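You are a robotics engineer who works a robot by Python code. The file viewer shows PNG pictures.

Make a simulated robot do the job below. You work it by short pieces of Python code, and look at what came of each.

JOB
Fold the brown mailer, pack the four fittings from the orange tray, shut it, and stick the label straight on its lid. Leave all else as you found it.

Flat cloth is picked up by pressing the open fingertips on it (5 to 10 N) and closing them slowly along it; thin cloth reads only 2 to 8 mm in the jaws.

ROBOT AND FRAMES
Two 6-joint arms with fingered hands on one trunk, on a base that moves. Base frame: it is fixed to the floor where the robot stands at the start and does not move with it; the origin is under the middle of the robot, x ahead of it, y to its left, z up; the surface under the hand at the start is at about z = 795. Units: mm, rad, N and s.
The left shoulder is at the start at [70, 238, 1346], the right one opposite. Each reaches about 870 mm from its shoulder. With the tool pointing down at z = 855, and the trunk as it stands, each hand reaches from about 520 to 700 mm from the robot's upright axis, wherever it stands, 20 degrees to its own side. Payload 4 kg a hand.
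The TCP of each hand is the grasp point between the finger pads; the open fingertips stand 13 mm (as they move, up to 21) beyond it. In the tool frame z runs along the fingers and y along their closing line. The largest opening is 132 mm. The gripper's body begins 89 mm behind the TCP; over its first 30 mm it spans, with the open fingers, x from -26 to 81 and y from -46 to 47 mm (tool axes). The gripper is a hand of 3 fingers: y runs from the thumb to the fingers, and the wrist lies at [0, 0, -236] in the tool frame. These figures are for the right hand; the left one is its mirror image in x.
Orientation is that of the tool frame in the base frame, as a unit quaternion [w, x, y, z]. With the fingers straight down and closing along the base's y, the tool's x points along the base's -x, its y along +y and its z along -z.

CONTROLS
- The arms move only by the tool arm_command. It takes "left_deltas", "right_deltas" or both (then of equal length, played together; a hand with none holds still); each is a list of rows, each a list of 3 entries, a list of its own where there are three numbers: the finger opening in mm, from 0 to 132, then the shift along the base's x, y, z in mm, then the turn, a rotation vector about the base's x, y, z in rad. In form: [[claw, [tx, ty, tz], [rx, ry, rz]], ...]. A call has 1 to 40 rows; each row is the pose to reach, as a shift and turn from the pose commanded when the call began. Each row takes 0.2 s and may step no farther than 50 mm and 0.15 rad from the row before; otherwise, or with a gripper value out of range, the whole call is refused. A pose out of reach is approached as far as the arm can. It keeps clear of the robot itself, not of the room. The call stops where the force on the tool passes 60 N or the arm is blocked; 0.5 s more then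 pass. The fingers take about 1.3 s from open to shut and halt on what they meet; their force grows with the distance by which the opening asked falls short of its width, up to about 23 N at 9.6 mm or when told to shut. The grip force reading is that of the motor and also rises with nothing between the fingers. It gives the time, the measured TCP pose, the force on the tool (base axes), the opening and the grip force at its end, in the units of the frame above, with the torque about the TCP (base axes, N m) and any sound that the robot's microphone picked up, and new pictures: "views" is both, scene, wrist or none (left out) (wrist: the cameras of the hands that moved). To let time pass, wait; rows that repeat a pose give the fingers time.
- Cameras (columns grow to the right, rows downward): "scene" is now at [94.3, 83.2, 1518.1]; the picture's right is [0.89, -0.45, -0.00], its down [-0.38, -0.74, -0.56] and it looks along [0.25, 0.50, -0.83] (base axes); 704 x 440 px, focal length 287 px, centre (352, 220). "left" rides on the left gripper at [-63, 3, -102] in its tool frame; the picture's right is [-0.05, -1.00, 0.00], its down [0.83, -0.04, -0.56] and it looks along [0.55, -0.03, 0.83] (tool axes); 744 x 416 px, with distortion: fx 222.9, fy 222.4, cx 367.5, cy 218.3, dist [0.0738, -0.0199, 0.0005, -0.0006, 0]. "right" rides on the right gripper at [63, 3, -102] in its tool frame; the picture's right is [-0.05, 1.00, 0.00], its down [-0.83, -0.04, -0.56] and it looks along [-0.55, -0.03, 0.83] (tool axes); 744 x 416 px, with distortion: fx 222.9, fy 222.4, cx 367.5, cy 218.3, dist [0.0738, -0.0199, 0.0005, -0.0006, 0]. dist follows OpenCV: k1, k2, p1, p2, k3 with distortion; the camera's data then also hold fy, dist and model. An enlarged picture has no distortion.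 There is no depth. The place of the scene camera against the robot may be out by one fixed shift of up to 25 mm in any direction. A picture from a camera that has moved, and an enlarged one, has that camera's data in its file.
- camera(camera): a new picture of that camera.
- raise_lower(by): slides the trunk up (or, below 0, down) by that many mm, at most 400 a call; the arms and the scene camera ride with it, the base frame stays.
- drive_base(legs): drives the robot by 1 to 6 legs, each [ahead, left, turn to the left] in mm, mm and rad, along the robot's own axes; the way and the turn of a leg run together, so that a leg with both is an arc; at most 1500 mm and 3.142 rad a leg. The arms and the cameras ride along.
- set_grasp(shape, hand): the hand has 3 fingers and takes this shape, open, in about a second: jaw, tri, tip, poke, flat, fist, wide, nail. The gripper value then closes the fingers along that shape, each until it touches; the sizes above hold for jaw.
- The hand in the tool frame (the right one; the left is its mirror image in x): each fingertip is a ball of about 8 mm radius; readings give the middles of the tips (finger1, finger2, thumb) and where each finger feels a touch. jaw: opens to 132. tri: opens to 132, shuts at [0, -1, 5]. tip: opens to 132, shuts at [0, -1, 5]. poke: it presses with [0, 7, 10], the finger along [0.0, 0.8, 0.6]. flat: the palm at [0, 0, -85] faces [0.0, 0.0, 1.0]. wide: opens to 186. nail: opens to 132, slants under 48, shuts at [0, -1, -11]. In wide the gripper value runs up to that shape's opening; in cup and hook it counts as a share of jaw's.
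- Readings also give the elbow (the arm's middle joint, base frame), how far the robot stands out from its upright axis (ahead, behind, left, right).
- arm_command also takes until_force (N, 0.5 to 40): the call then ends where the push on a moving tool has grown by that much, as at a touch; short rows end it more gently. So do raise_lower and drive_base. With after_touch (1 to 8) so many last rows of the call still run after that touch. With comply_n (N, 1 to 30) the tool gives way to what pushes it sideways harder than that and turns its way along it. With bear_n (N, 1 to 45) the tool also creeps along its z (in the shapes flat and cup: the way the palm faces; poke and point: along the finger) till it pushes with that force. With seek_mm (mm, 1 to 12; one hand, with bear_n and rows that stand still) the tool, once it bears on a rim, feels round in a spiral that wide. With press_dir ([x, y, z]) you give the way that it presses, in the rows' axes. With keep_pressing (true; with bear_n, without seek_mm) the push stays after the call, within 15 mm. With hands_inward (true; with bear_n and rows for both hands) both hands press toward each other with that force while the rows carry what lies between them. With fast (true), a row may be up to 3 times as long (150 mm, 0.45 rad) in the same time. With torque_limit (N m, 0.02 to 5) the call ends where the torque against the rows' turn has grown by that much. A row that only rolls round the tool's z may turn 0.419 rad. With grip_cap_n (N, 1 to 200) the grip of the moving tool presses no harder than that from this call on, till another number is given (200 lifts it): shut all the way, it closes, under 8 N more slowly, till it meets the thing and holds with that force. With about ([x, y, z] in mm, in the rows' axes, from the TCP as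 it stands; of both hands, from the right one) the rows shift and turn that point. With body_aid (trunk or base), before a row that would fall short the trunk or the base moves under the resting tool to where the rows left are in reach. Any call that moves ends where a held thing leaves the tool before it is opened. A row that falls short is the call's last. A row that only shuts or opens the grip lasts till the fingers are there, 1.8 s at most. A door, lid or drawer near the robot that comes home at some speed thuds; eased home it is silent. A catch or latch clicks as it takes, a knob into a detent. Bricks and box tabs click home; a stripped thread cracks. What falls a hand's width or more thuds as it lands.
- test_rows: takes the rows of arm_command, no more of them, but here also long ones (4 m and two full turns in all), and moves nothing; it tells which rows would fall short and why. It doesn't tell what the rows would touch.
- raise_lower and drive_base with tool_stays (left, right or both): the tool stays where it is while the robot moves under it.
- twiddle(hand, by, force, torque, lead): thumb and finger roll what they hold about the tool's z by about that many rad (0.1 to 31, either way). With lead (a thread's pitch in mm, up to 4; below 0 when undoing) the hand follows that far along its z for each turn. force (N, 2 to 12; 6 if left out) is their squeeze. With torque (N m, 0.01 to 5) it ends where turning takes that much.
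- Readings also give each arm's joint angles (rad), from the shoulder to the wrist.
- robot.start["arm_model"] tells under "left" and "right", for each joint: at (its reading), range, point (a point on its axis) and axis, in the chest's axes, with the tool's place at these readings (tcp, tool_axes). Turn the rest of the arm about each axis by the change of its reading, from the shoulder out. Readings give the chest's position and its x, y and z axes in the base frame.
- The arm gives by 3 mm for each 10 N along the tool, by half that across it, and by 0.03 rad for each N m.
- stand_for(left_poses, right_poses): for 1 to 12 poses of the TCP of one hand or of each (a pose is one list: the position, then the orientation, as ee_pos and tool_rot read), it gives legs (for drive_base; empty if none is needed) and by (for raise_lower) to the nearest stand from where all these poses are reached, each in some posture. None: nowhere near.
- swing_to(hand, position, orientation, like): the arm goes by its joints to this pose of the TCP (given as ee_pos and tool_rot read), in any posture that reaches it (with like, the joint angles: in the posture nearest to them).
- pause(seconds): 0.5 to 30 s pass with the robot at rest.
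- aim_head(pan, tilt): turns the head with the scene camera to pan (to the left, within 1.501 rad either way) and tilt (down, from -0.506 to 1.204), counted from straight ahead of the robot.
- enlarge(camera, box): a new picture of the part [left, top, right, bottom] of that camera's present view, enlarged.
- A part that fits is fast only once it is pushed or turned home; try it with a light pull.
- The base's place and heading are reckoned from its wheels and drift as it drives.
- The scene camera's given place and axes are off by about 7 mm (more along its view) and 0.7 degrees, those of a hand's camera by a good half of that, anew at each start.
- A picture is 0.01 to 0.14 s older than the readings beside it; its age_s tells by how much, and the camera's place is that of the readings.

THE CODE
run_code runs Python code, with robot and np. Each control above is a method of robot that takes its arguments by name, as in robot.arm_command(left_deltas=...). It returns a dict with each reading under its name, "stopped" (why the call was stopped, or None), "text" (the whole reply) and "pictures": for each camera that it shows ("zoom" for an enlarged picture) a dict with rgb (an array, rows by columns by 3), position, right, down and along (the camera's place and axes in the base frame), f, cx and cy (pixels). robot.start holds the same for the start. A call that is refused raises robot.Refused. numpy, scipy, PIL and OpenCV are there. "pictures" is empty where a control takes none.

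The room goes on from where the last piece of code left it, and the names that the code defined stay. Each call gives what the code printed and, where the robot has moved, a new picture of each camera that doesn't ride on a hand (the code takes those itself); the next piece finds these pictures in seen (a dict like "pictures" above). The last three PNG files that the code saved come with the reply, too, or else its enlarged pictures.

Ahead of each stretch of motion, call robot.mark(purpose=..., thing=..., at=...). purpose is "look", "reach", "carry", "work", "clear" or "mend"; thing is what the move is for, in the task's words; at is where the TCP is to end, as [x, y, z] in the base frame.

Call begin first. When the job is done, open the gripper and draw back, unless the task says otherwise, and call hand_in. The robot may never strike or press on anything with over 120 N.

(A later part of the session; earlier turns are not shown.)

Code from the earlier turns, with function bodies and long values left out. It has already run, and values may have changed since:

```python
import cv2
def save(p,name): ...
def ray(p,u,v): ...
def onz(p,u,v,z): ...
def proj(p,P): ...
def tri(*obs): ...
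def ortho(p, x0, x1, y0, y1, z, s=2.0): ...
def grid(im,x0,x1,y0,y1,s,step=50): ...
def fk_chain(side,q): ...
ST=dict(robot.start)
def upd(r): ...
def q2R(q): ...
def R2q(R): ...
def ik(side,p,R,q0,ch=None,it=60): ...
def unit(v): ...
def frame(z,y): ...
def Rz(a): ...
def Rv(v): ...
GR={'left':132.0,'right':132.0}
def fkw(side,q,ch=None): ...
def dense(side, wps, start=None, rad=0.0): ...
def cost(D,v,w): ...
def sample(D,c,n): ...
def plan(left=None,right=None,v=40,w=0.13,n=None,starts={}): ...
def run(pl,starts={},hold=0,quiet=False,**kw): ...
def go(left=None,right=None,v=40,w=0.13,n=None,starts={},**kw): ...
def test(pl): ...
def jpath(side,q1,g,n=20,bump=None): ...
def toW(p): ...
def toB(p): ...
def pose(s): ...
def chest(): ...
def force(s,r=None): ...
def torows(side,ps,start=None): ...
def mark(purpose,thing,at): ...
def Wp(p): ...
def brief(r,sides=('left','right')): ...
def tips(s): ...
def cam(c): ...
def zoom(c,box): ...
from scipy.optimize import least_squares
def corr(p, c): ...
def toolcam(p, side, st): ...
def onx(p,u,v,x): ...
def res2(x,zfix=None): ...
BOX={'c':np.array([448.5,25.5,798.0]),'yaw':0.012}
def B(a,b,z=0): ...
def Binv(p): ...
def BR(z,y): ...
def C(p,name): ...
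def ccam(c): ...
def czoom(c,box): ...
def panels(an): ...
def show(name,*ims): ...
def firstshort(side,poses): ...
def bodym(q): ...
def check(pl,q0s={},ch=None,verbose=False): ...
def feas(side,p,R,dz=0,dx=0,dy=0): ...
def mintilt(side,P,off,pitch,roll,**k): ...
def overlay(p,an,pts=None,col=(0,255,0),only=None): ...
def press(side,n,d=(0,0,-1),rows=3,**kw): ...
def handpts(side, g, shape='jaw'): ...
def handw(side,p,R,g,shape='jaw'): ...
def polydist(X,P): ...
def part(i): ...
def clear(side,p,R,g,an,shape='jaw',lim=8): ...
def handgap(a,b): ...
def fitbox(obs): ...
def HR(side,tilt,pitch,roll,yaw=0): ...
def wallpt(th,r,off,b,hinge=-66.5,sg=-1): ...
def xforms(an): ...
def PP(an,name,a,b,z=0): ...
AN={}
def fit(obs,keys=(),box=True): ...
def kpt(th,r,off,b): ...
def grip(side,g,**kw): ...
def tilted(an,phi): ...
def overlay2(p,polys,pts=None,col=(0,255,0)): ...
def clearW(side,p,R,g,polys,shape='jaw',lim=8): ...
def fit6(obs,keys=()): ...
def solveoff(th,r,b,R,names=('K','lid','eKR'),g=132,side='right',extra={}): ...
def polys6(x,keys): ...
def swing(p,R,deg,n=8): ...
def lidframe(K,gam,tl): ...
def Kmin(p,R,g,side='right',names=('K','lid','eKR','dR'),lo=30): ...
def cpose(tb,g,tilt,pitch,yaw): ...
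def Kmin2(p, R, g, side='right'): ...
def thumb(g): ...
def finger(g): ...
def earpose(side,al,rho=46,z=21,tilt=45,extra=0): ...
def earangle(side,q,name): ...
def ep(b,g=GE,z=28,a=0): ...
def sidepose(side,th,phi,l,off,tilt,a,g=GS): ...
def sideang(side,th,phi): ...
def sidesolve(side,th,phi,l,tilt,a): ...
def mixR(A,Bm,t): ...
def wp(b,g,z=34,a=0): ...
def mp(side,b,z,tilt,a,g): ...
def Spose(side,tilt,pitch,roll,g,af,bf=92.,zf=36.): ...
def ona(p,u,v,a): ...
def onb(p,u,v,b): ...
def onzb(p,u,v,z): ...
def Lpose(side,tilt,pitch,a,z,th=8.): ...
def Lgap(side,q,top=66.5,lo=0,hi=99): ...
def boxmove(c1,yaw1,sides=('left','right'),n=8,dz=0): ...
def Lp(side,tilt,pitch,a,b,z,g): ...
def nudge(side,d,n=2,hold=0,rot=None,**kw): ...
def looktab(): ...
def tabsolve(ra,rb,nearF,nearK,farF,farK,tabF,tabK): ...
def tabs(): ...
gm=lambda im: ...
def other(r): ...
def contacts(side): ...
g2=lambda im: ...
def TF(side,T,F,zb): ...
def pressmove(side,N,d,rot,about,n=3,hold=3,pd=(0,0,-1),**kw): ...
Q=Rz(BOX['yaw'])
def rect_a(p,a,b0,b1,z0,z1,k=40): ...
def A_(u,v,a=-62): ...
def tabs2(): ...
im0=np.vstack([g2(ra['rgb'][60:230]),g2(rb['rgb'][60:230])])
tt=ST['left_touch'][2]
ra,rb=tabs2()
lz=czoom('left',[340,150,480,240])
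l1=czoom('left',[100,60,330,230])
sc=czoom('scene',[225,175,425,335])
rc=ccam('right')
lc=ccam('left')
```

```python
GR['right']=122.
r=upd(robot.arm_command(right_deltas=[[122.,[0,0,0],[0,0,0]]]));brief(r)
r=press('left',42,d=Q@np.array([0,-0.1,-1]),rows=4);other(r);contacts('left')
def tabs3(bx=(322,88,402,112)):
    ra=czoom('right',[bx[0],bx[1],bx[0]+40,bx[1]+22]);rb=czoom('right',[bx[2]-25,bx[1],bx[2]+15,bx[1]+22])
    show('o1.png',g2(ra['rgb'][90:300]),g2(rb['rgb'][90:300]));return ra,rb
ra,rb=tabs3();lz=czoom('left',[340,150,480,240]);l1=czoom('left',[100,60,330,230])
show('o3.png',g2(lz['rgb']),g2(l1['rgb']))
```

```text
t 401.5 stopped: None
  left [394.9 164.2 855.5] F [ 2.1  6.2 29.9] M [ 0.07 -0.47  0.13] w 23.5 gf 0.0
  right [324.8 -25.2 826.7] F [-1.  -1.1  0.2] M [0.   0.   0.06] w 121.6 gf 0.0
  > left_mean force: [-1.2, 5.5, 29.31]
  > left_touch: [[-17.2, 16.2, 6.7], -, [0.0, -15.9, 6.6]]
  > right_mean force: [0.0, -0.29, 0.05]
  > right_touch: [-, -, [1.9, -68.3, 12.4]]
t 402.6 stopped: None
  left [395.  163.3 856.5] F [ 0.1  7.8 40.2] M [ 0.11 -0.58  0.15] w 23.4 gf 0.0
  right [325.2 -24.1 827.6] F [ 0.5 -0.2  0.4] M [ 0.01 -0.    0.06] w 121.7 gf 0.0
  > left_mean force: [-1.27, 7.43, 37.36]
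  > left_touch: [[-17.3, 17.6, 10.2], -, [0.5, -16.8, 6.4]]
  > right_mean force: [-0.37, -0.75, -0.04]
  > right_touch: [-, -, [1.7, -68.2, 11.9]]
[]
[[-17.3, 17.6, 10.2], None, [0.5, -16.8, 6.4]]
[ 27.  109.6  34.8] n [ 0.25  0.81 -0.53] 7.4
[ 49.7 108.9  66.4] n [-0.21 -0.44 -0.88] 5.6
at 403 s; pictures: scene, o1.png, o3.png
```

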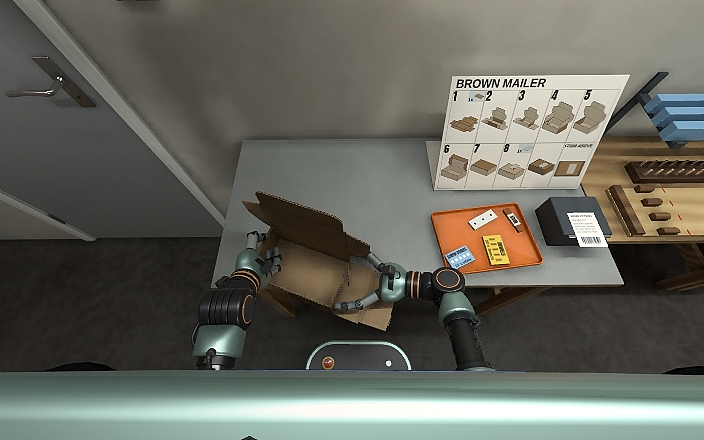

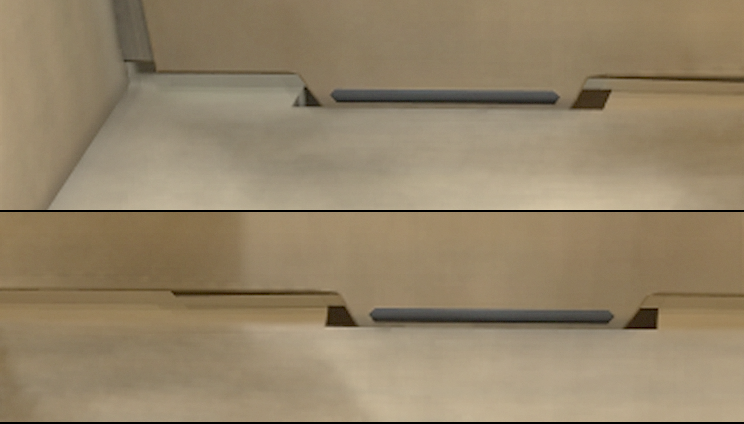

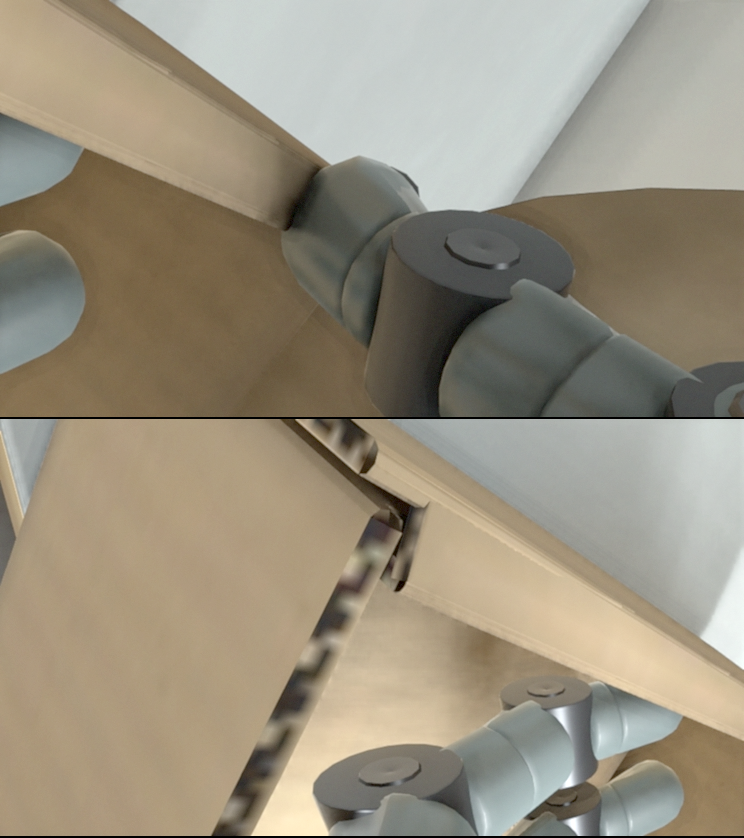

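```python
rc=ccam('right');sc=czoom('scene',[225,175,425,335])
l1=czoom('left',[185,80,285,150]);im=cv2.resize(g2(l1['rgb']),None,fx=2,fy=2,interpolation=cv2.INTER_CUBIC)
show('o1.png',im)
a1=czoom('right',[300,5,470,120]);a2=czoom('right',[305,25,345,50]);a3=czoom('right',[420,15,460,40])
show('o2.png',g2(a1['rgb']),g2(a2['rgb']),g2(a3['rgb']));show('o3.png',g2(sc['rgb']))
```

```text
at 403 s; pictures: o1.png, o2.png, o3.png
```

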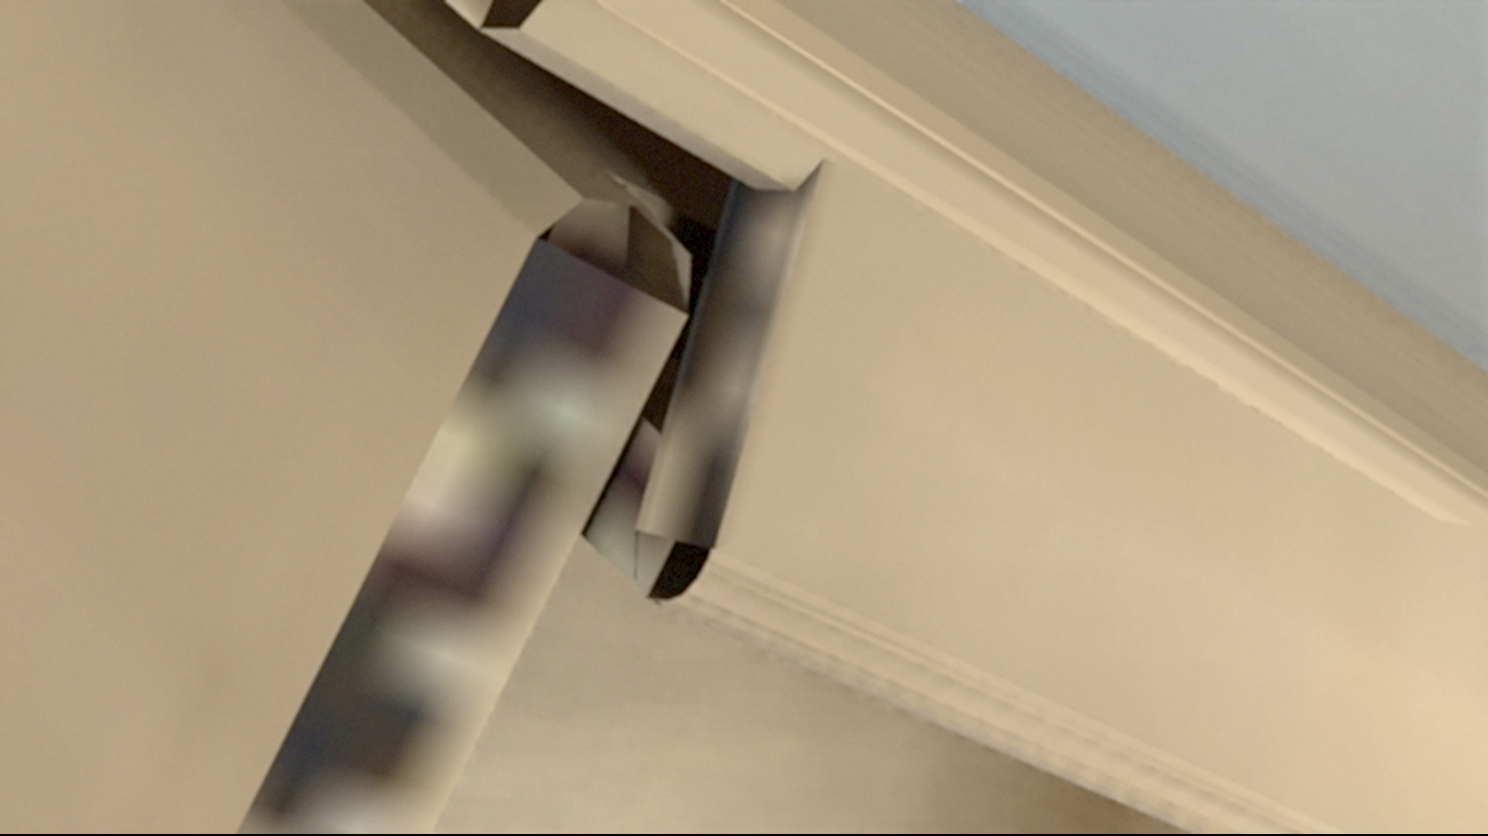

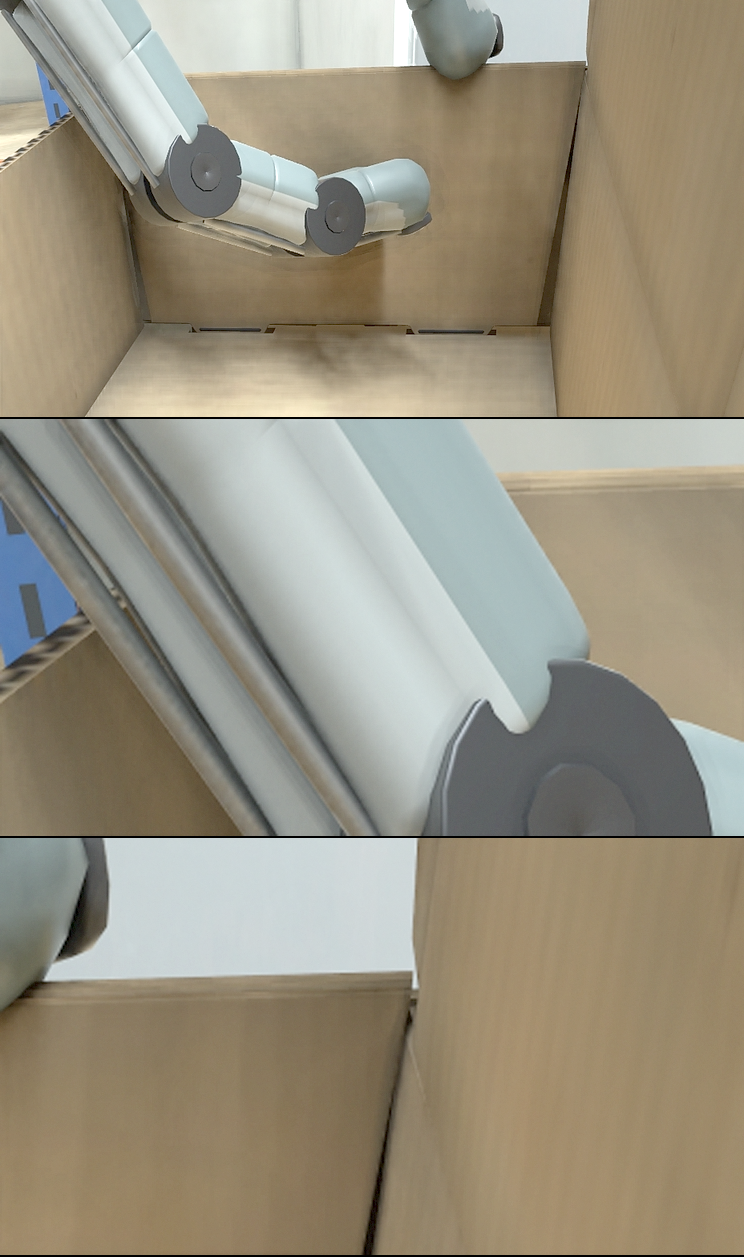

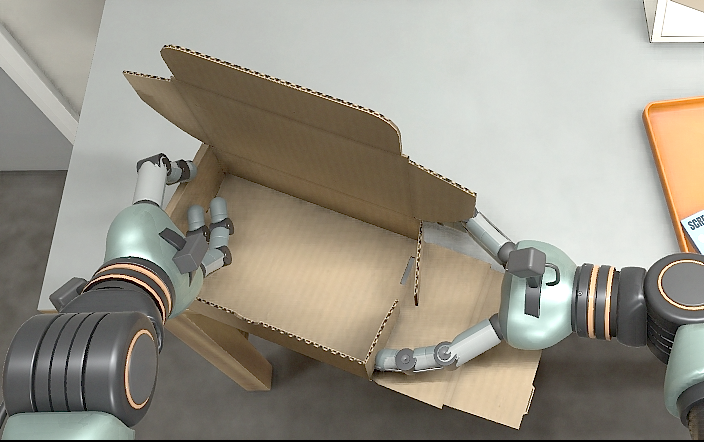

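```python
BOX0=dict(c=BOX['c'].copy(),yaw=BOX['yaw'])
import inspect
obs_pts=[(sc,408,270,(35,-100.5,1.2)),(sc,520,428,(-60,-237,1.2)),(sc,442,407,(-67,-171,1.2)),(sc,226,174,(65.3,99.5,1.2)),
         (a1,189,333,(-50,98.45,1.2)),(a1,273,333,(-20,98.45,1.2)),(a1,406,334,(20,98.45,1.2)),(a1,496,335,(50,98.45,1.2))]
def fit2(obs,w=None):
    def f(x):
        r=[]
        for i,(p_,u,v,P_) in enumerate(obs):
            o,d=ray(p_,u,v);e=np.r_[x[:2],798]+Rz(x[2])@np.array(P_,float)-o;r+=list((e-d*(e@d))*(1 if w is None else w[i]))
        return np.array(r)
    s=least_squares(f,np.r_[BOX['c'][:2],BOX['yaw']]);print(s.x.round(3),np.linalg.norm(s.fun.reshape(-1,3),axis=1).round(1));return s.x
x=fit2(obs_pts);x=fit2(obs_pts[:4]);x2=fit2(obs_pts[4:])
BOX['c'][:2]=x[:2];BOX['yaw']=float(x[2]);Q=Rz(BOX['yaw'])
contacts('left');print(Binv(tips('left')),Binv(l1['position']))
for a_ in (-63,):
    c_=ona(l1,750/2,350/2,a_);print(c_)
    o=rect_a(l1,a_,c_[1]-9,c_[1]+9,c_[2]-9,c_[2]+6,k=55);show('o1.png',o)
    for k,v in {'strip top outer':(823,160),'strip top inner':(715,547),'strip bot outer':(733,180),'strip bot inner':(637,531),'inner wall in':(650,595),'inner wall in low':(582,535),'inner wall out':(643,418),'Fw top in L':(687,315),'Fw top in R':(433,832),'Fw top out L':(538,237),'Fw top out R':(238,832)}.items(): print(k,ona(l1,v[0]/2,v[1]/2,a_)[1:].round(2))
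```

```text
[344.07  82.57  -0.34] [0.3 0.8 0.5 1.7 1.5 0.9 1.7 0.9]
[343.29  82.95  -0.34] [0.7 0.7 0.7 0.6]
[343.1   81.96  -0.36] [1.2 1.1 1.2 1.2]
[[-17.3, 17.6, 10.2], None, [0.5, -16.8, 6.4]]
[ 12.  100.3  34.8] n [ 0.12  0.84 -0.53] 7.4
[ 34.6 103.1  66.4] n [-0.14 -0.46 -0.88] 5.6
[[ 11.13  94.14  38.68]
 [ 22.62  74.37  45.73]
 [ 35.34 105.68  71.26]] [-88.06 114.65 107.32]
[-63.   106.92  64.63]
strip top outer [109.82  64.18]
strip top inner [104.3   65.99]
strip bot outer [108.69  62.44]
strip bot inner [103.58  64.14]
inner wall in [103.    65.12]
inner wall in low [102.88  62.96]
inner wall out [104.96  63.04]
Fw top in L [106.64  62.89]
Fw top in R [97.44 62.88]
Fw top out L [105.9   58.56]
Fw top out R [94.56 58.07]
at 403 s; pictures: o1.png
```

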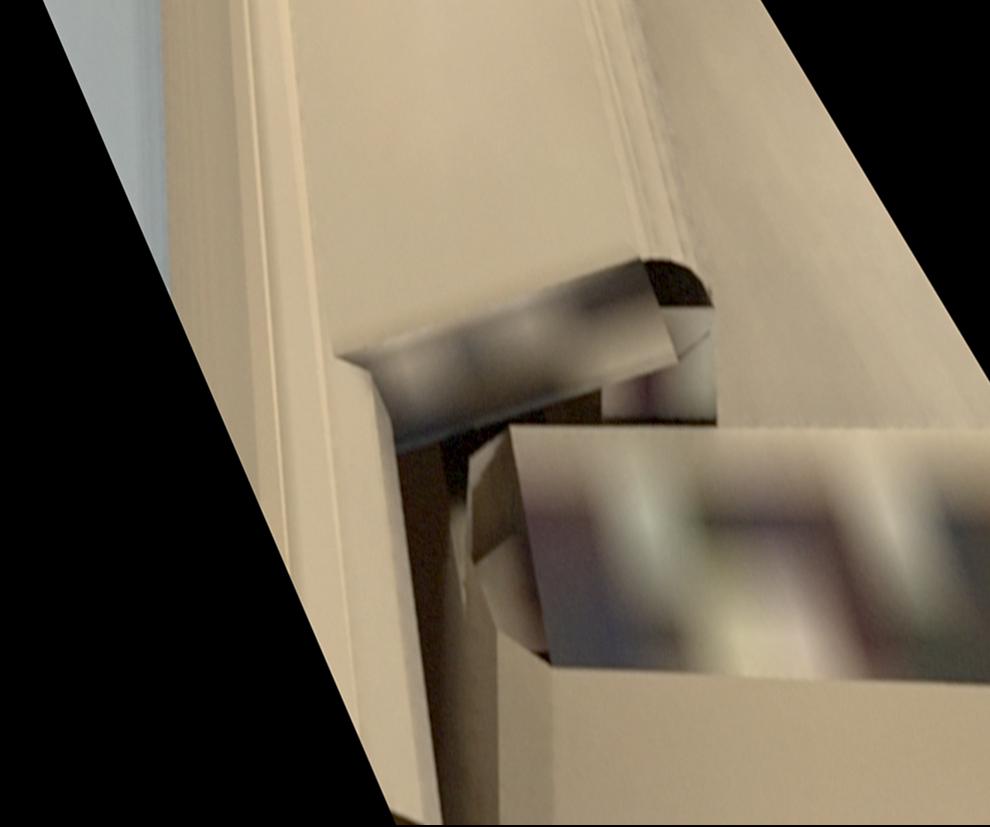

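```python
r=press('left',4,d=Q@np.array([0,-0.05,-1]),rows=5);other(r);contacts('left');contacts('right')
ra,rb=tabs3();l1=czoom('left',[100,40,330,210]);a1=czoom('right',[290,5,470,120])
show('o3.png',g2(l1['rgb']),g2(a1['rgb']))
```

```text
t 404.1 stopped: None
  left [393.6 162.7 863.7] F [ 1.8 -0.9  9. ] M [-0.02 -0.14  0.02] w 18.6 gf 0.1
  right [328.7 -23.1 825.6] F [-1.2 -1.7  0.5] M [-0.03 -0.03  0.05] w 121.6 gf 0.0
  > left_mean force: [3.13, 3.6, 18.04]
  > left_touch: [[-16.8, 15.7, 8.8], -, [-1.3, -10.0, 9.3]]
  > right_mean force: [-0.32, -0.9, 0.22]
  > right_touch: [-, -, [4.9, -74.7, 11.5]]
[]
[[-16.8, 15.7, 8.8], None, [-1.3, -10.0, 9.3]]
[10.2 99.  44.6] n [ 0.15  0.95 -0.26] 6.7
[ 31.4 100.6  65.7] n [ 0.54  0.19 -0.82] 6.6
[None, None, [4.9, -74.7, 11.5]]
[ -54.  -104.2   29. ] n [-0.64  0.71  0.27] 9.9
at 404 s; pictures: scene, o1.png, o3.png
```

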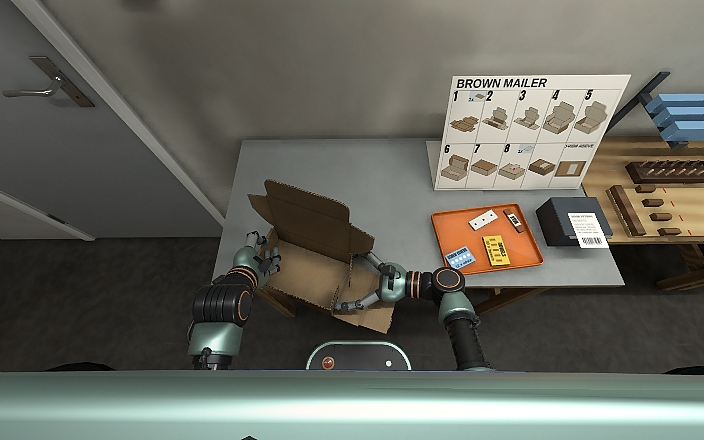

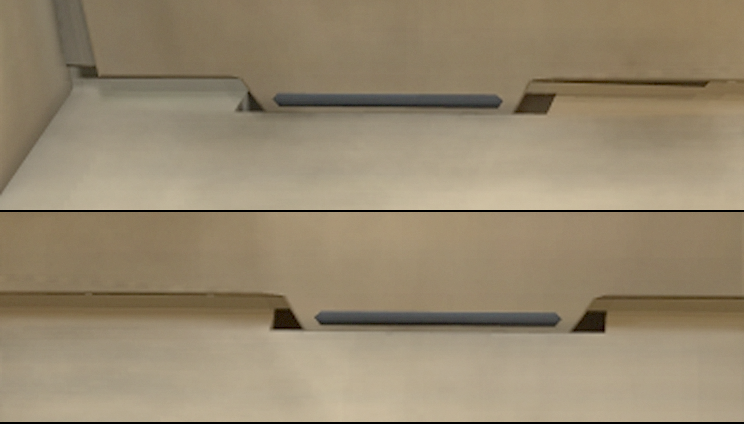

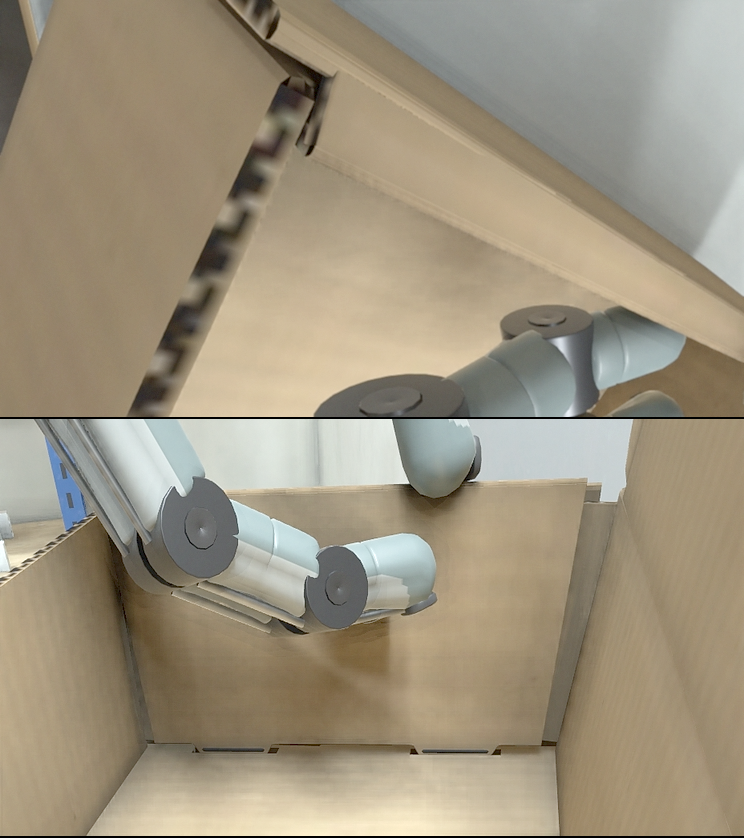

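```python
r=press('left',1.5,d=Q@np.array([0,-0.05,-1]),rows=4);other(r);contacts('left');contacts('right')
ra,rb=tabs3();l1=czoom('left',[100,20,330,190]);a1=czoom('right',[290,5,470,120])
show('o3.png',g2(l1['rgb']),g2(a1['rgb']))
```

```text
t 405.3 stopped: None
  left [391.4 163.7 861.1] F [-1.4 -0.1  0.8] M [ 0.01 -0.02  0.01] w 21.8 gf 0.1
  right [328.4 -22.9 827.2] F [0. 0. 0.] M [0.04 0.02 0.02] w 121.9 gf 0.0
  > left_mean force: [-0.04, -0.76, 2.38]
  > left_touch: [[-16.0, 18.6, 14.1], -, -]
  > right_mean force: [-0.29, -0.29, 0.02]
[]
[[-16.0, 18.6, 14.1], None, None]
[10.1 98.  36.6] n [ 0.37  0.55 -0.75] 9.6
[None, None, [4.9, -74.7, 11.5]]
[ -54.3 -103.8   30.6] n [-0.64  0.72  0.27] 9.9
at 406 s; pictures: scene, o1.png, o3.png
```

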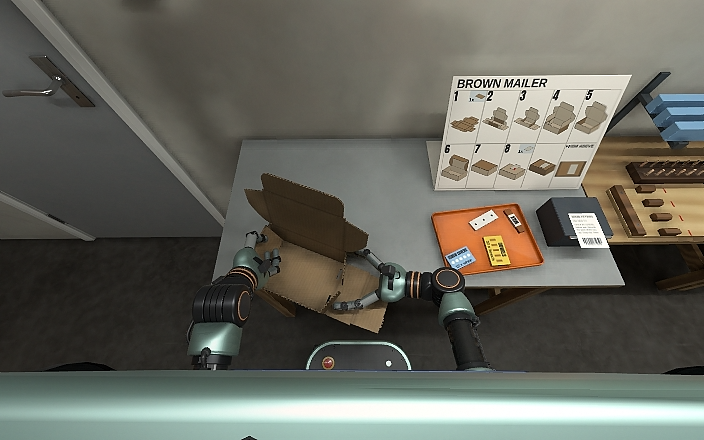

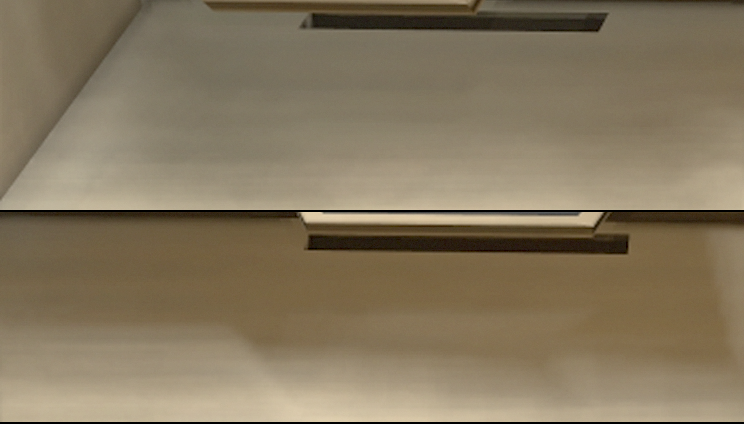

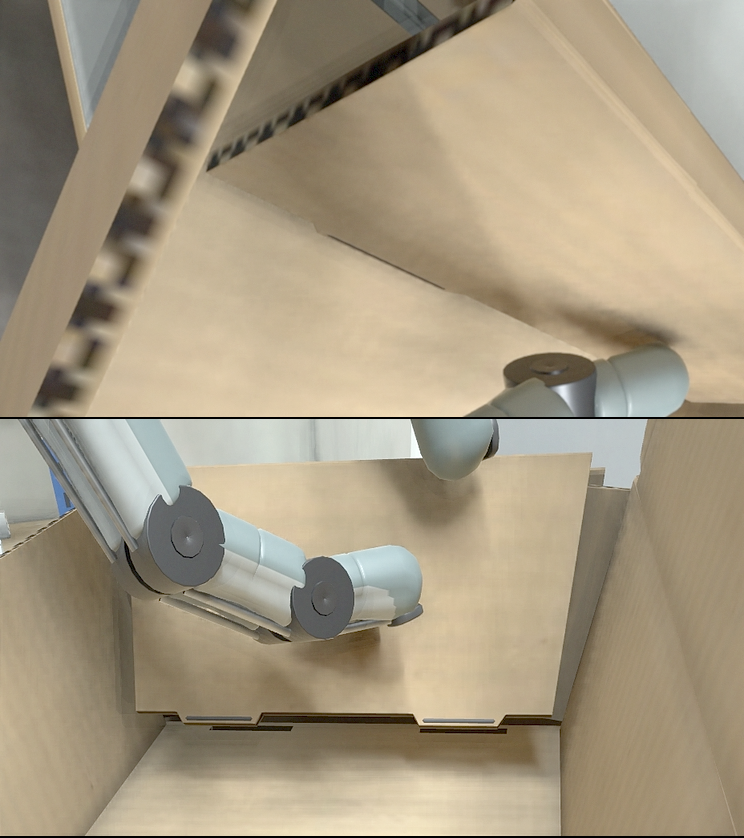

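```python
sc=czoom('scene',[215,165,425,345]);rc=ccam('right');lc=ccam('left')
show('o1.png',g2(sc['rgb']));show('o2.png',g2(rc['rgb']),g2(lc['rgb']))
s2=czoom('scene',[230,215,330,315]);show('o3.png',g2(s2['rgb']))
```

```text
at 406 s; pictures: o1.png, o2.png, o3.png
```

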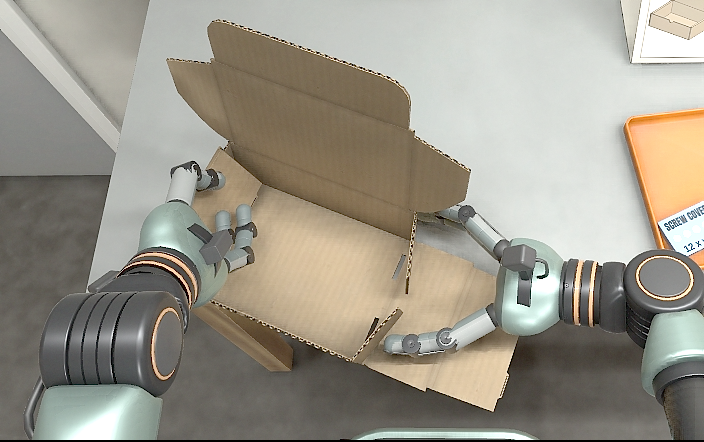

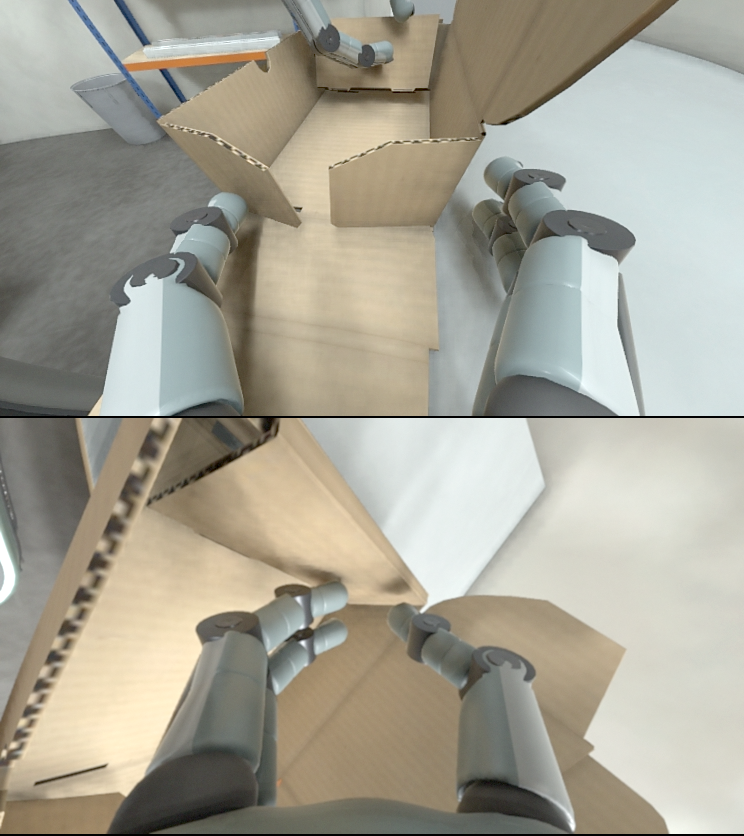

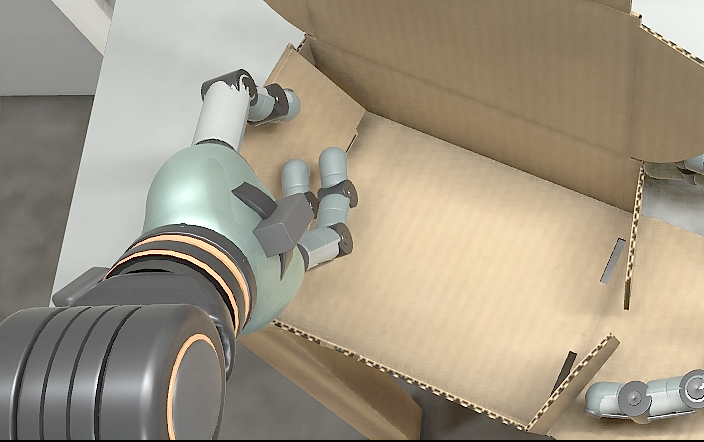

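```python
a1=czoom('right',[290,5,470,120])
obs_pts=[(sc,399,266,(35,-100.5,1.2)),(sc,495,410,(-60,-237,1.2)),(sc,425,391,(-67,-171,1.2)),(s2,613,261,(35,-100.5,1.2)),
         (a1,208,311,(-50,98.45,1.2)),(a1,291,312,(-20,98.45,1.2)),(a1,419,314,(20,98.45,1.2)),(a1,507,315,(50,98.45,1.2)),(lc,35,784-418,(-50,-98.45,1.2))]
x=fit2(obs_pts[:4]);x2=fit2(obs_pts[4:8]);x=fit2(obs_pts[:8])
BOX['c'][:2]=x[:2];BOX['yaw']=float(x[2]);Q=Rz(BOX['yaw'])
for nm,p_,u,v,kind,val in [('F top R',s2,527,428,'b',-105),('K top R',s2,643,160,'b',-105),('K top L',s2,305,35,'b',105),('fold K',s2,288,44,'a',63),('iL bottom K',s2,365,113,'a',60),
   ('F top R',rc,159,123,'b',-105),('K top R',rc,481,137,'b',-105),('iL top K',a1,592,453-419,'a',63),('oL top K',a1,604,468-419,'a',67),('iL bot K',a1,553,715-419,'a',60),('iL bot F',a1,136,711-419,'a',-60),
   ('fold F',lc,279,432-418,'a',-63),('iL bot F',lc,148,505-418,'a',-60),('fold K',lc,427,597-418,'a',63)]:
    print(nm,(onb(p_,u,v,val) if kind=='b' else ona(p_,u,v,val)).round(1))
print(Binv(tips('left')),Binv(tips('right')),BOX)
```

```text
[345.74  98.17  -0.37] [0.8 1.  1.2 0.4]
[345.64 100.31  -0.37] [0.4 1.  1.3 0.7]
[345.84  98.39  -0.37] [0.8 1.2 1.1 0.6 1.  1.1 1.3 1.1]
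F top R [ -75.6 -105.    73.6]
K top R [  74.4 -105.    70. ]
K top L [ 77.1 105.   61.5]
fold K [ 63.  103.   78.3]
iL bottom K [60.  68.3 16.5]
F top R [ -76.8 -105.    60.7]
K top R [  75.2 -105.    61. ]
iL top K [63.  94.4 69.6]
oL top K [ 67.  101.8  65.4]
iL bot K [60.  54.  23.1]
iL bot F [-60.   66.1  19. ]
fold F [-63.  107.3  65.4]
iL bot F [-60.   71.1  15.8]
fold K [ 63.  109.   62.3]
[[ 7.27 77.5  43.84]
 [19.58 58.24 50.93]
 [31.27 89.4  73.35]] [[  93.43  -99.32   39.65]
 [  93.85 -104.44   15.55]
 [ -41.77 -127.5    27.92]] {'c': array([345.84,  98.39, 798.  ]), 'yaw': -0.36798495360349726}
at 406 s; pictures: 918_zoom.png
```

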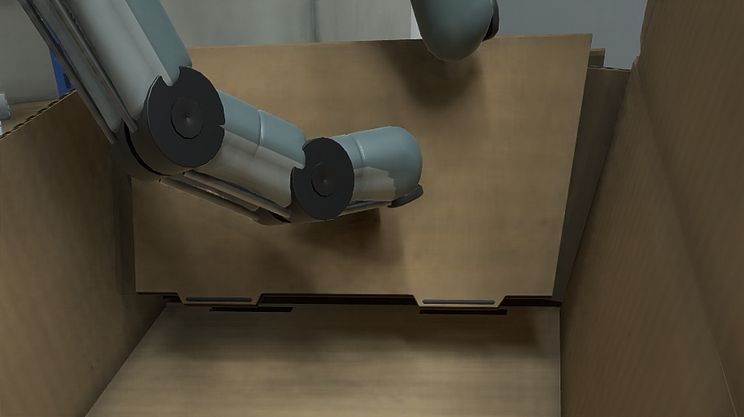

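```python
AN.update(F=80.5,K=81,oL=89,sL=62,iL=84,eFR=60,eKR=78,eFL=88,eKL=88)
cp,cR=chest();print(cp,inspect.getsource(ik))
def qs(side,p,R,dx=0,dy=0,dth=0,q0=None):
    q,e,mg,pts=ik(side,p,R,q0 if q0 is not None else ST[side+'_joint angles'],(cp+[dx,dy,0],Rz(dth)@cR),40)
    return q.round(2),round(e,1),round(bodym(q),3)
pR=B(0,-95,28);RR=HR('right',75,0,0)
pS,RS,gS=TF('left',(42,102,72),(16,93.5,39),0.02)
pS0,RS0,gS0=TF('left',(42,105,74),(12,77.5,44),0.0)
print(gS,gS0)
for dx,dy,dth in [(0,0,0),(0,40,0),(0,70,0),(0,70,-0.1),(0,95,-0.18),(0,110,-0.18)]:
    print(dx,dy,dth,'R',qs('right',pR,RR,dx,dy,dth),'S',qs('left',pS,RS,dx,dy,dth),'S0',qs('left',pS0,RS0,dx,dy,dth),'now',qs('left',*pose('left'),dx,dy,dth)[2])
print(ST.get('stands out'),ST.get('robot x, y, heading'))
s=ccam('scene');show('o1.png',g2(czoom('scene',[200,240,480,400])['rgb']))
```

```text
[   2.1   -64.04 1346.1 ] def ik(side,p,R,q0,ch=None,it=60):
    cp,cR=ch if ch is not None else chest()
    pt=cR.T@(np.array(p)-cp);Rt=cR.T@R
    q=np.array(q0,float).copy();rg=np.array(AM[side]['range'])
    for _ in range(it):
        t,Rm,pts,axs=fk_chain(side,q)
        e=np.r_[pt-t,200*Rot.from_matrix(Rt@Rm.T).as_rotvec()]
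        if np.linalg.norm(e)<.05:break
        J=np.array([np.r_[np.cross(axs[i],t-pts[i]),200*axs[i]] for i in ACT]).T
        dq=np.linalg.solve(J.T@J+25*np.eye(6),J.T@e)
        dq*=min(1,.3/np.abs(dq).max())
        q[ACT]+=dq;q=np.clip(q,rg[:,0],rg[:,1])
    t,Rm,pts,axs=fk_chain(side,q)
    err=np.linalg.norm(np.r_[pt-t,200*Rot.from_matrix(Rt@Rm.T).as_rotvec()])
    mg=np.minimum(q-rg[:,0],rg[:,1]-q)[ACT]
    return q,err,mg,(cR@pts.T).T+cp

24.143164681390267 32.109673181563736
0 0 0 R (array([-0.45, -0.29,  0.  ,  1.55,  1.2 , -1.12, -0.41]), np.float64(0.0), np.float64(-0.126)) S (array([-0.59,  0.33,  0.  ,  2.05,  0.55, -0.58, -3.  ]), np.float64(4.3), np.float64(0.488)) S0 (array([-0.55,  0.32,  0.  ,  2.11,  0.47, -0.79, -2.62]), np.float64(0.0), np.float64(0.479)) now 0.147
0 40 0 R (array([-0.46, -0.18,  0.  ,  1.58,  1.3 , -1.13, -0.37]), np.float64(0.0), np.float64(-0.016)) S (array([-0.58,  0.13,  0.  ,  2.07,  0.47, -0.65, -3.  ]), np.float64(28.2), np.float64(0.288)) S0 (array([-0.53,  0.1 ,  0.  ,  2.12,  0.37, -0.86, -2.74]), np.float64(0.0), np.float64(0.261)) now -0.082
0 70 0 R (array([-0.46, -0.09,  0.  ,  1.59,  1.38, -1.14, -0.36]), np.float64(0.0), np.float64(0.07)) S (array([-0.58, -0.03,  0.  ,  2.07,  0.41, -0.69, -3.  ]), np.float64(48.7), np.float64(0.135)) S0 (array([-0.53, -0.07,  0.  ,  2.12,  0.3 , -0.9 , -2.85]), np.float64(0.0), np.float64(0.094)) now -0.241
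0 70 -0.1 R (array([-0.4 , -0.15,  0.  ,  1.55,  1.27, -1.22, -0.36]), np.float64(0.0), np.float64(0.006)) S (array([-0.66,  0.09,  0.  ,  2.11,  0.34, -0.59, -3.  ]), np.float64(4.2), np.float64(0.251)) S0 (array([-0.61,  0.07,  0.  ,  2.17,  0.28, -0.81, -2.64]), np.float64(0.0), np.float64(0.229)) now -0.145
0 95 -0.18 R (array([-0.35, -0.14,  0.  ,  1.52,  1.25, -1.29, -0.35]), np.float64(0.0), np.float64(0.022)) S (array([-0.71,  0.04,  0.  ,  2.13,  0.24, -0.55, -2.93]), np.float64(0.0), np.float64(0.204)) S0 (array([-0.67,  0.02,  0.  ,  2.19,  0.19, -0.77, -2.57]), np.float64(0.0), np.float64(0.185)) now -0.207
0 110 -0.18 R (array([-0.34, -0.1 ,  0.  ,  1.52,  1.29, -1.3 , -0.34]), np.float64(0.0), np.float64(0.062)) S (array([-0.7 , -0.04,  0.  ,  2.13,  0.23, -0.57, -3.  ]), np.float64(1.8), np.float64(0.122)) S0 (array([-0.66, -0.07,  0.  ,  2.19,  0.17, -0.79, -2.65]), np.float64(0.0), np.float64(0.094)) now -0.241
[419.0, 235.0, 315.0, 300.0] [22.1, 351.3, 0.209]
at 406 s; pictures: o1.png
```

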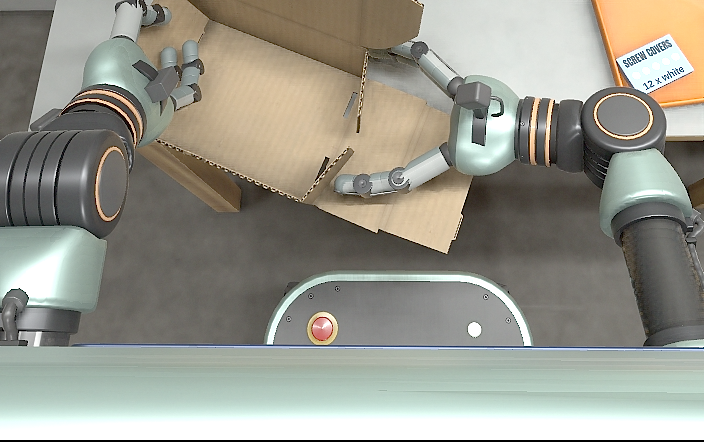

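```python
F0=(7.5,77.5,44)
path=[((31,95,81),F0,0.0),((32,112,80),F0,-0.05),((30,124,68),F0,-0.12),((24,121,54),F0,-0.2),((21,117,49),(9,78.5,44),-0.22),((21,116.5,48),(9.5,85,43.5),-0.2),((21,116,47.5),(9.7,91.5,43.5),-0.17)]
q=np.array(ST['left_joint angles']);P4=[]
for T,F,zb in path:
    p_,R_,g=TF('left',T,F,zb);P4.append((p_,R_,g));q,e,mg,_=ik('left',p_,R_,q,chest(),40)
    F2=Binv(p_+R_@(finger(g)+[12,0,0]))
    print(T,F,'F2',F2.round(0),'g',round(g,1),'z',(Rz(-BOX['yaw'])@R_)[:,2].round(2),'q',q.round(2),round(e,1),round(bodym(q),2),clear('left',p_,R_,g,AN,'wide',3))
pr,Rr=pose('right');print(clear('right',pr,Rr,186,AN,'wide',10))
```

```text
(31, 95, 81) (7.5, 77.5, 44) F2 [15. 58. 56.] g 28.6 z [ 0.84  0.   -0.55] q [-0.66  0.34  0.    2.04  0.72 -0.42 -3.  ] 7.2 0.5 {'iL': (-1.9, 'f2tip')}
(32, 112, 80) (7.5, 77.5, 44) F2 [17. 62. 60.] g 37.2 z [ 0.84 -0.05 -0.54] q [-0.65  0.42  0.    2.01  0.89 -0.4  -2.87] 0.0 0.58 {'iL': (-1.9, 'f2tip')}
(30, 124, 68) (7.5, 77.5, 44) F2 [19. 68. 63.] g 38.7 z [ 0.82 -0.12 -0.56] q [-0.61  0.5   0.    1.97  1.06 -0.45 -2.66] 0.0 0.66 {'iL': (-1.9, 'f2tip')}
(24, 121, 54) (7.5, 77.5, 44) F2 [20. 75. 64.] g 29.0 z [ 0.81 -0.2  -0.54] q [-0.59  0.54  0.    1.9   1.35 -0.48 -2.62] 0.0 0.7 {'oL': (2.8, 'thtip'), 'iL': (-2.0, 'f2tip')}
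(21, 117, 49) (9, 78.5, 44) F2 [21. 80. 65.] g 21.8 z [ 0.85 -0.22 -0.48] q [-0.59  0.53  0.    1.84  1.62 -0.46 -2.76] 0.0 0.69 {'eKL': (-0.1, 'thtip'), 'oL': (-1.1, 'thtip'), 'iL': (-2.8, 'f2tip')}
(21, 116.5, 48) (9.5, 85, 43.5) F2 [25. 86. 61.] g 14.6 z [ 0.74 -0.2  -0.64] q [-0.55  0.56  0.    1.94  1.08 -0.61 -2.16] 0.0 0.72 {'eKL': (-0.6, 'thtip'), 'oL': (-1.6, 'thtip'), 'iL': (-8.4, 'f2tip')}
(21, 116, 47.5) (9.7, 91.5, 43.5) F2 [29. 92. 58.] g 7.5 z [ 0.59 -0.17 -0.79] q [-0.45  0.52  0.    2.01  0.8  -0.93 -1.88] 0.0 0.68 {'eKL': (-1.1, 'thtip'), 'oL': (-2.0, 'thtip'), 'iL': (-8.4, 'f2tip')}
{}
at 406 s; pictures: none, as the robot has not moved
```

```python
pl,Rl=pose('left');Rt=HR('left',12,25,90)
def F1pose(side,R,F,g):
    s=1 if side=='left' else -1
    return (B(F[0],s*F[1],F[2])-R@(finger(g)+[-12.*s,0,0]),R,g)
q=np.array(ST['left_joint angles']);P4=[]
for f,g,F in [(0.08,31,F0),(0.25,39,F0),(0.42,44,F0),(0.6,42,F0),(0.8,31,F0),(1,24,(8,77.8,44)),(1,16,(9,85,43)),(1,8,(9,91.5,42))]:
    R_=mixR(Rl,Rt,f);p_,R_,g=F1pose('left',R_,F,g);P4.append((p_,R_,g));q,e,mg,_=ik('left',p_,R_,q,chest(),40)
    print(f,g,'T',Binv(p_+R_@thumb(g)).round(0),'F2',Binv(p_+R_@(finger(g)+[12,0,0])).round(0),'q',q.round(2),round(e,1),round(bodym(q),2),clear('left',p_,R_,g,AN,'wide',3))
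```

```text
0.08 31 T [37. 99. 78.] F2 [22. 60. 51.] q [-0.58  0.02  0.    2.16  0.05 -0.83 -2.72] 0.0 0.18 {'sL': (1.4, 'thtip'), 'iL': (-1.8, 'f2tip')}
0.25 39 T [ 40. 112.  76.] F2 [24. 62. 53.] q [-0.51  0.1   0.    2.16  0.13 -0.99 -2.53] 0.0 0.26 {'oL': (2.9, 'thtip'), 'sL': (2.6, 'thtip'), 'iL': (-1.8, 'f2tip')}
0.42 44 T [ 39. 124.  71.] F2 [25. 65. 54.] q [-0.45  0.2   0.    2.14  0.24 -1.11 -2.34] 0.0 0.36 {'iL': (-1.8, 'f2tip')}
0.6 42 T [ 35. 128.  61.] F2 [27. 69. 55.] q [-0.39  0.29  0.    2.11  0.38 -1.19 -2.16] 0.0 0.45 {'iL': (-1.8, 'f2tip')}
0.8 31 T [ 27. 122.  50.] F2 [28. 73. 55.] q [-0.35  0.37  0.    2.05  0.54 -1.24 -1.99] 0.0 0.53 {'iL': (-1.8, 'f2tip')}
1 24 T [ 22. 118.  42.] F2 [30. 78. 54.] q [-0.31  0.44  0.    1.98  0.72 -1.27 -1.85] 0.0 0.6 {'eKL': (1.1, 'thtip'), 'oL': (0.1, 'thtip'), 'iL': (-2.1, 'f2tip')}
1 16 T [ 22. 117.  42.] F2 [31. 85. 53.] q [-0.3   0.45  0.    1.98  0.73 -1.26 -1.85] 0.0 0.61 {'eKL': (0.4, 'thtip'), 'oL': (-0.5, 'thtip'), 'iL': (-8.6, 'f2tip')}
1 8 T [ 22. 116.  43.] F2 [31. 92. 52.] q [-0.3   0.46  0.    1.97  0.74 -1.26 -1.85] 0.0 0.62 {'eKL': (-0.9, 'thtip'), 'oL': (-1.9, 'thtip'), 'iL': (-8.7, 'f1tip')}
at 406 s; pictures: none, as the robot has not moved
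```

```python
P4=[]
for f,g,F in [(0.06,33,F0),(0.24,42,F0),(0.42,45,F0),(0.6,42,F0),(0.8,31,F0),(1,24,(8,77.8,44))]:
    P4.append(F1pose('left',mixR(Rl,Rt,f),F,g))
# right hand: waiting pose for the box's target place
CT=np.array([348.,66.,798.]);YT=-0.17
sv=dict(c=BOX['c'].copy(),yaw=BOX['yaw']);BOX['c']=CT.copy();BOX['yaw']=YT
pRt=B(0,-95,29);RRt=HR('right',75,0,0)
BOX.update(sv)
print(pRt,pose('right')[0])
mark('mend','left side wall: pinch it shut again',P4[-1][0])
r=go(left=P4,right=[(pRt,RRt,186)],v=25,w=0.13,hold=0,grip_cap_n=9)
print(Binv(tips('left')));contacts('left')
sc=czoom('scene',[215,165,425,345]);lc=ccam('left')
show('o1.png',overlay(sc,AN,only=['base','F','K','oL']));show('o2.png',g2(lc['rgb']))
```

```text
[331.93 -27.63 827.  ] [328.45 -22.87 827.2 ]
left 9 rows; err 0.0 margins [0.59 0.44 0.35 2.14 0.74 0.32] body 0.2 jump 0.15 q_end [-0.31  0.44  0.    1.98  0.72 -1.27 -1.85]
right 9 rows; err 0.0 margins [0.85 0.25 1.03 1.62 0.7  2.67] body 0.009 jump 0.01 q_end [-0.28 -0.14  0.    1.47  1.25 -1.31 -0.33]
t 408.6 stopped: None
  left [397.4 184.4 847.2] F [0.3 0.4 1.2] M [-0.02  0.    0.07] w 28.9 gf 5.5
  right [330.9 -29.3 825.7] F [-0.2  0.5  0.8] M [-0.01  0.01  0.02] w 186.1 gf 0.0
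  > left_touch: [[-12.7, 20.8, 8.6], [8.8, 12.8, 8.4], [-0.1, -12.3, 4.5]]
[[  6.65  71.16  45.06]
 [ 28.32  79.69  53.98]
 [ 19.44 117.99  42.64]]
[[-12.7, 20.8, 8.6], [8.8, 12.8, 8.4], [-0.1, -12.3, 4.5]]
[ 7.3 76.7 40.1] n [ 0.09  0.74 -0.66] 7.4
[27.4 84.5 47.8] n [-0.11  0.61 -0.78] 7.9
[ 20.  109.9  42.9] n [ 0.07 -1.    0.03] 8.1
at 409 s; pictures: scene, o1.png, o2.png
```

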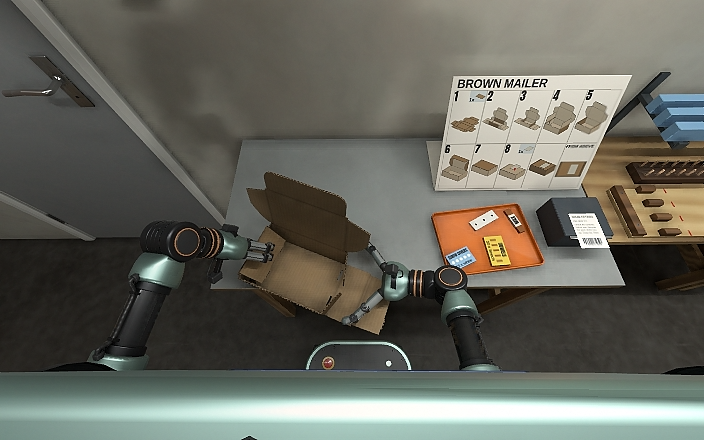

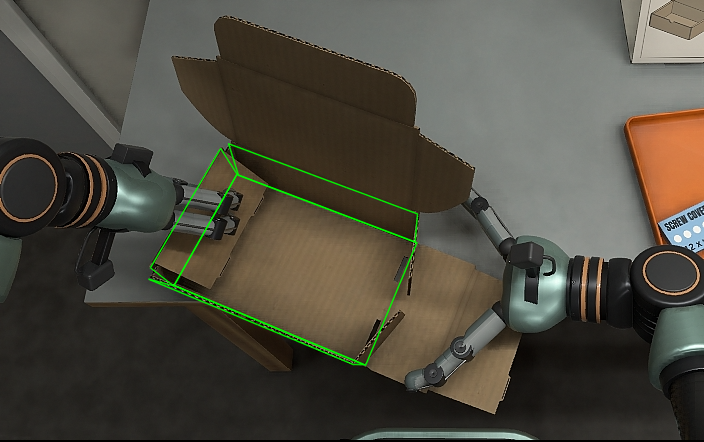

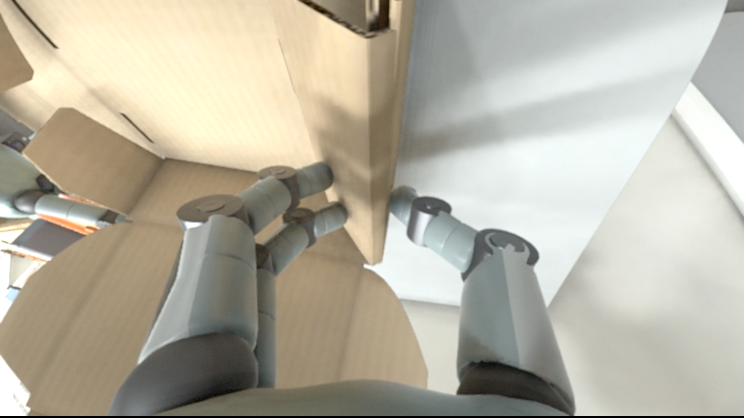

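```python
pe,Re,_=F1pose('left',Rt,(9,91.5,42),8)
pl,_=pose('left')
r=go(left=[((pl+pe)/2,Rt,12),(pe,Rt,0)],n=4,hold=4,grip_cap_n=10)
print(Binv(tips('left')));contacts('left')
sc=czoom('scene',[215,165,425,345]);lc=ccam('left');rc=ccam('right')
show('o1.png',overlay(sc,AN,only=['base','F','K','oL']));show('o2.png',g2(lc['rgb']),g2(rc['rgb']))
```

```text
left 4 rows; err 0.0 margins [0.85 0.84 0.53 2.12 0.74 1.15] body 0.604 jump 0.02 q_end [-0.3   0.45  0.    1.97  0.74 -1.26 -1.85]
t 411.3 stopped: None
  left [399.5 187.7 848.8] F [0.6 0.1 0. ] M [-0.02 -0.02 -0.02] w 21.4 gf 10.2
  right [330.9 -28.8 826. ] F [-0.9 -0.6 -0.3] M [0.03 0.   0.  ] w 186.1 gf 0.1
  > left_mean force: [-0.16, -0.13, 0.37]
  > left_touch: [[-12.9, 17.1, 7.7], [10.0, 12.4, 7.8], [0.1, -10.2, 5.0]]
  > right_mean force: [0.06, -0.15, -0.25]
[[  7.37  78.23  45.65]
 [ 29.87  85.48  54.69]
 [ 21.53 118.74  44.55]]
[[-12.9, 17.1, 7.7], [10.0, 12.4, 7.8], [0.1, -10.2, 5.0]]
[ 7.9 84.4 41.7] n [ 0.07  0.84 -0.53] 7.3
[29.1 88.9 50.4] n [-0.14  0.62 -0.77] 5.6
[ 21.  111.6  44.5] n [-0.08 -1.   -0.01] 7.1
at 411 s; pictures: scene, o1.png, o2.png
```

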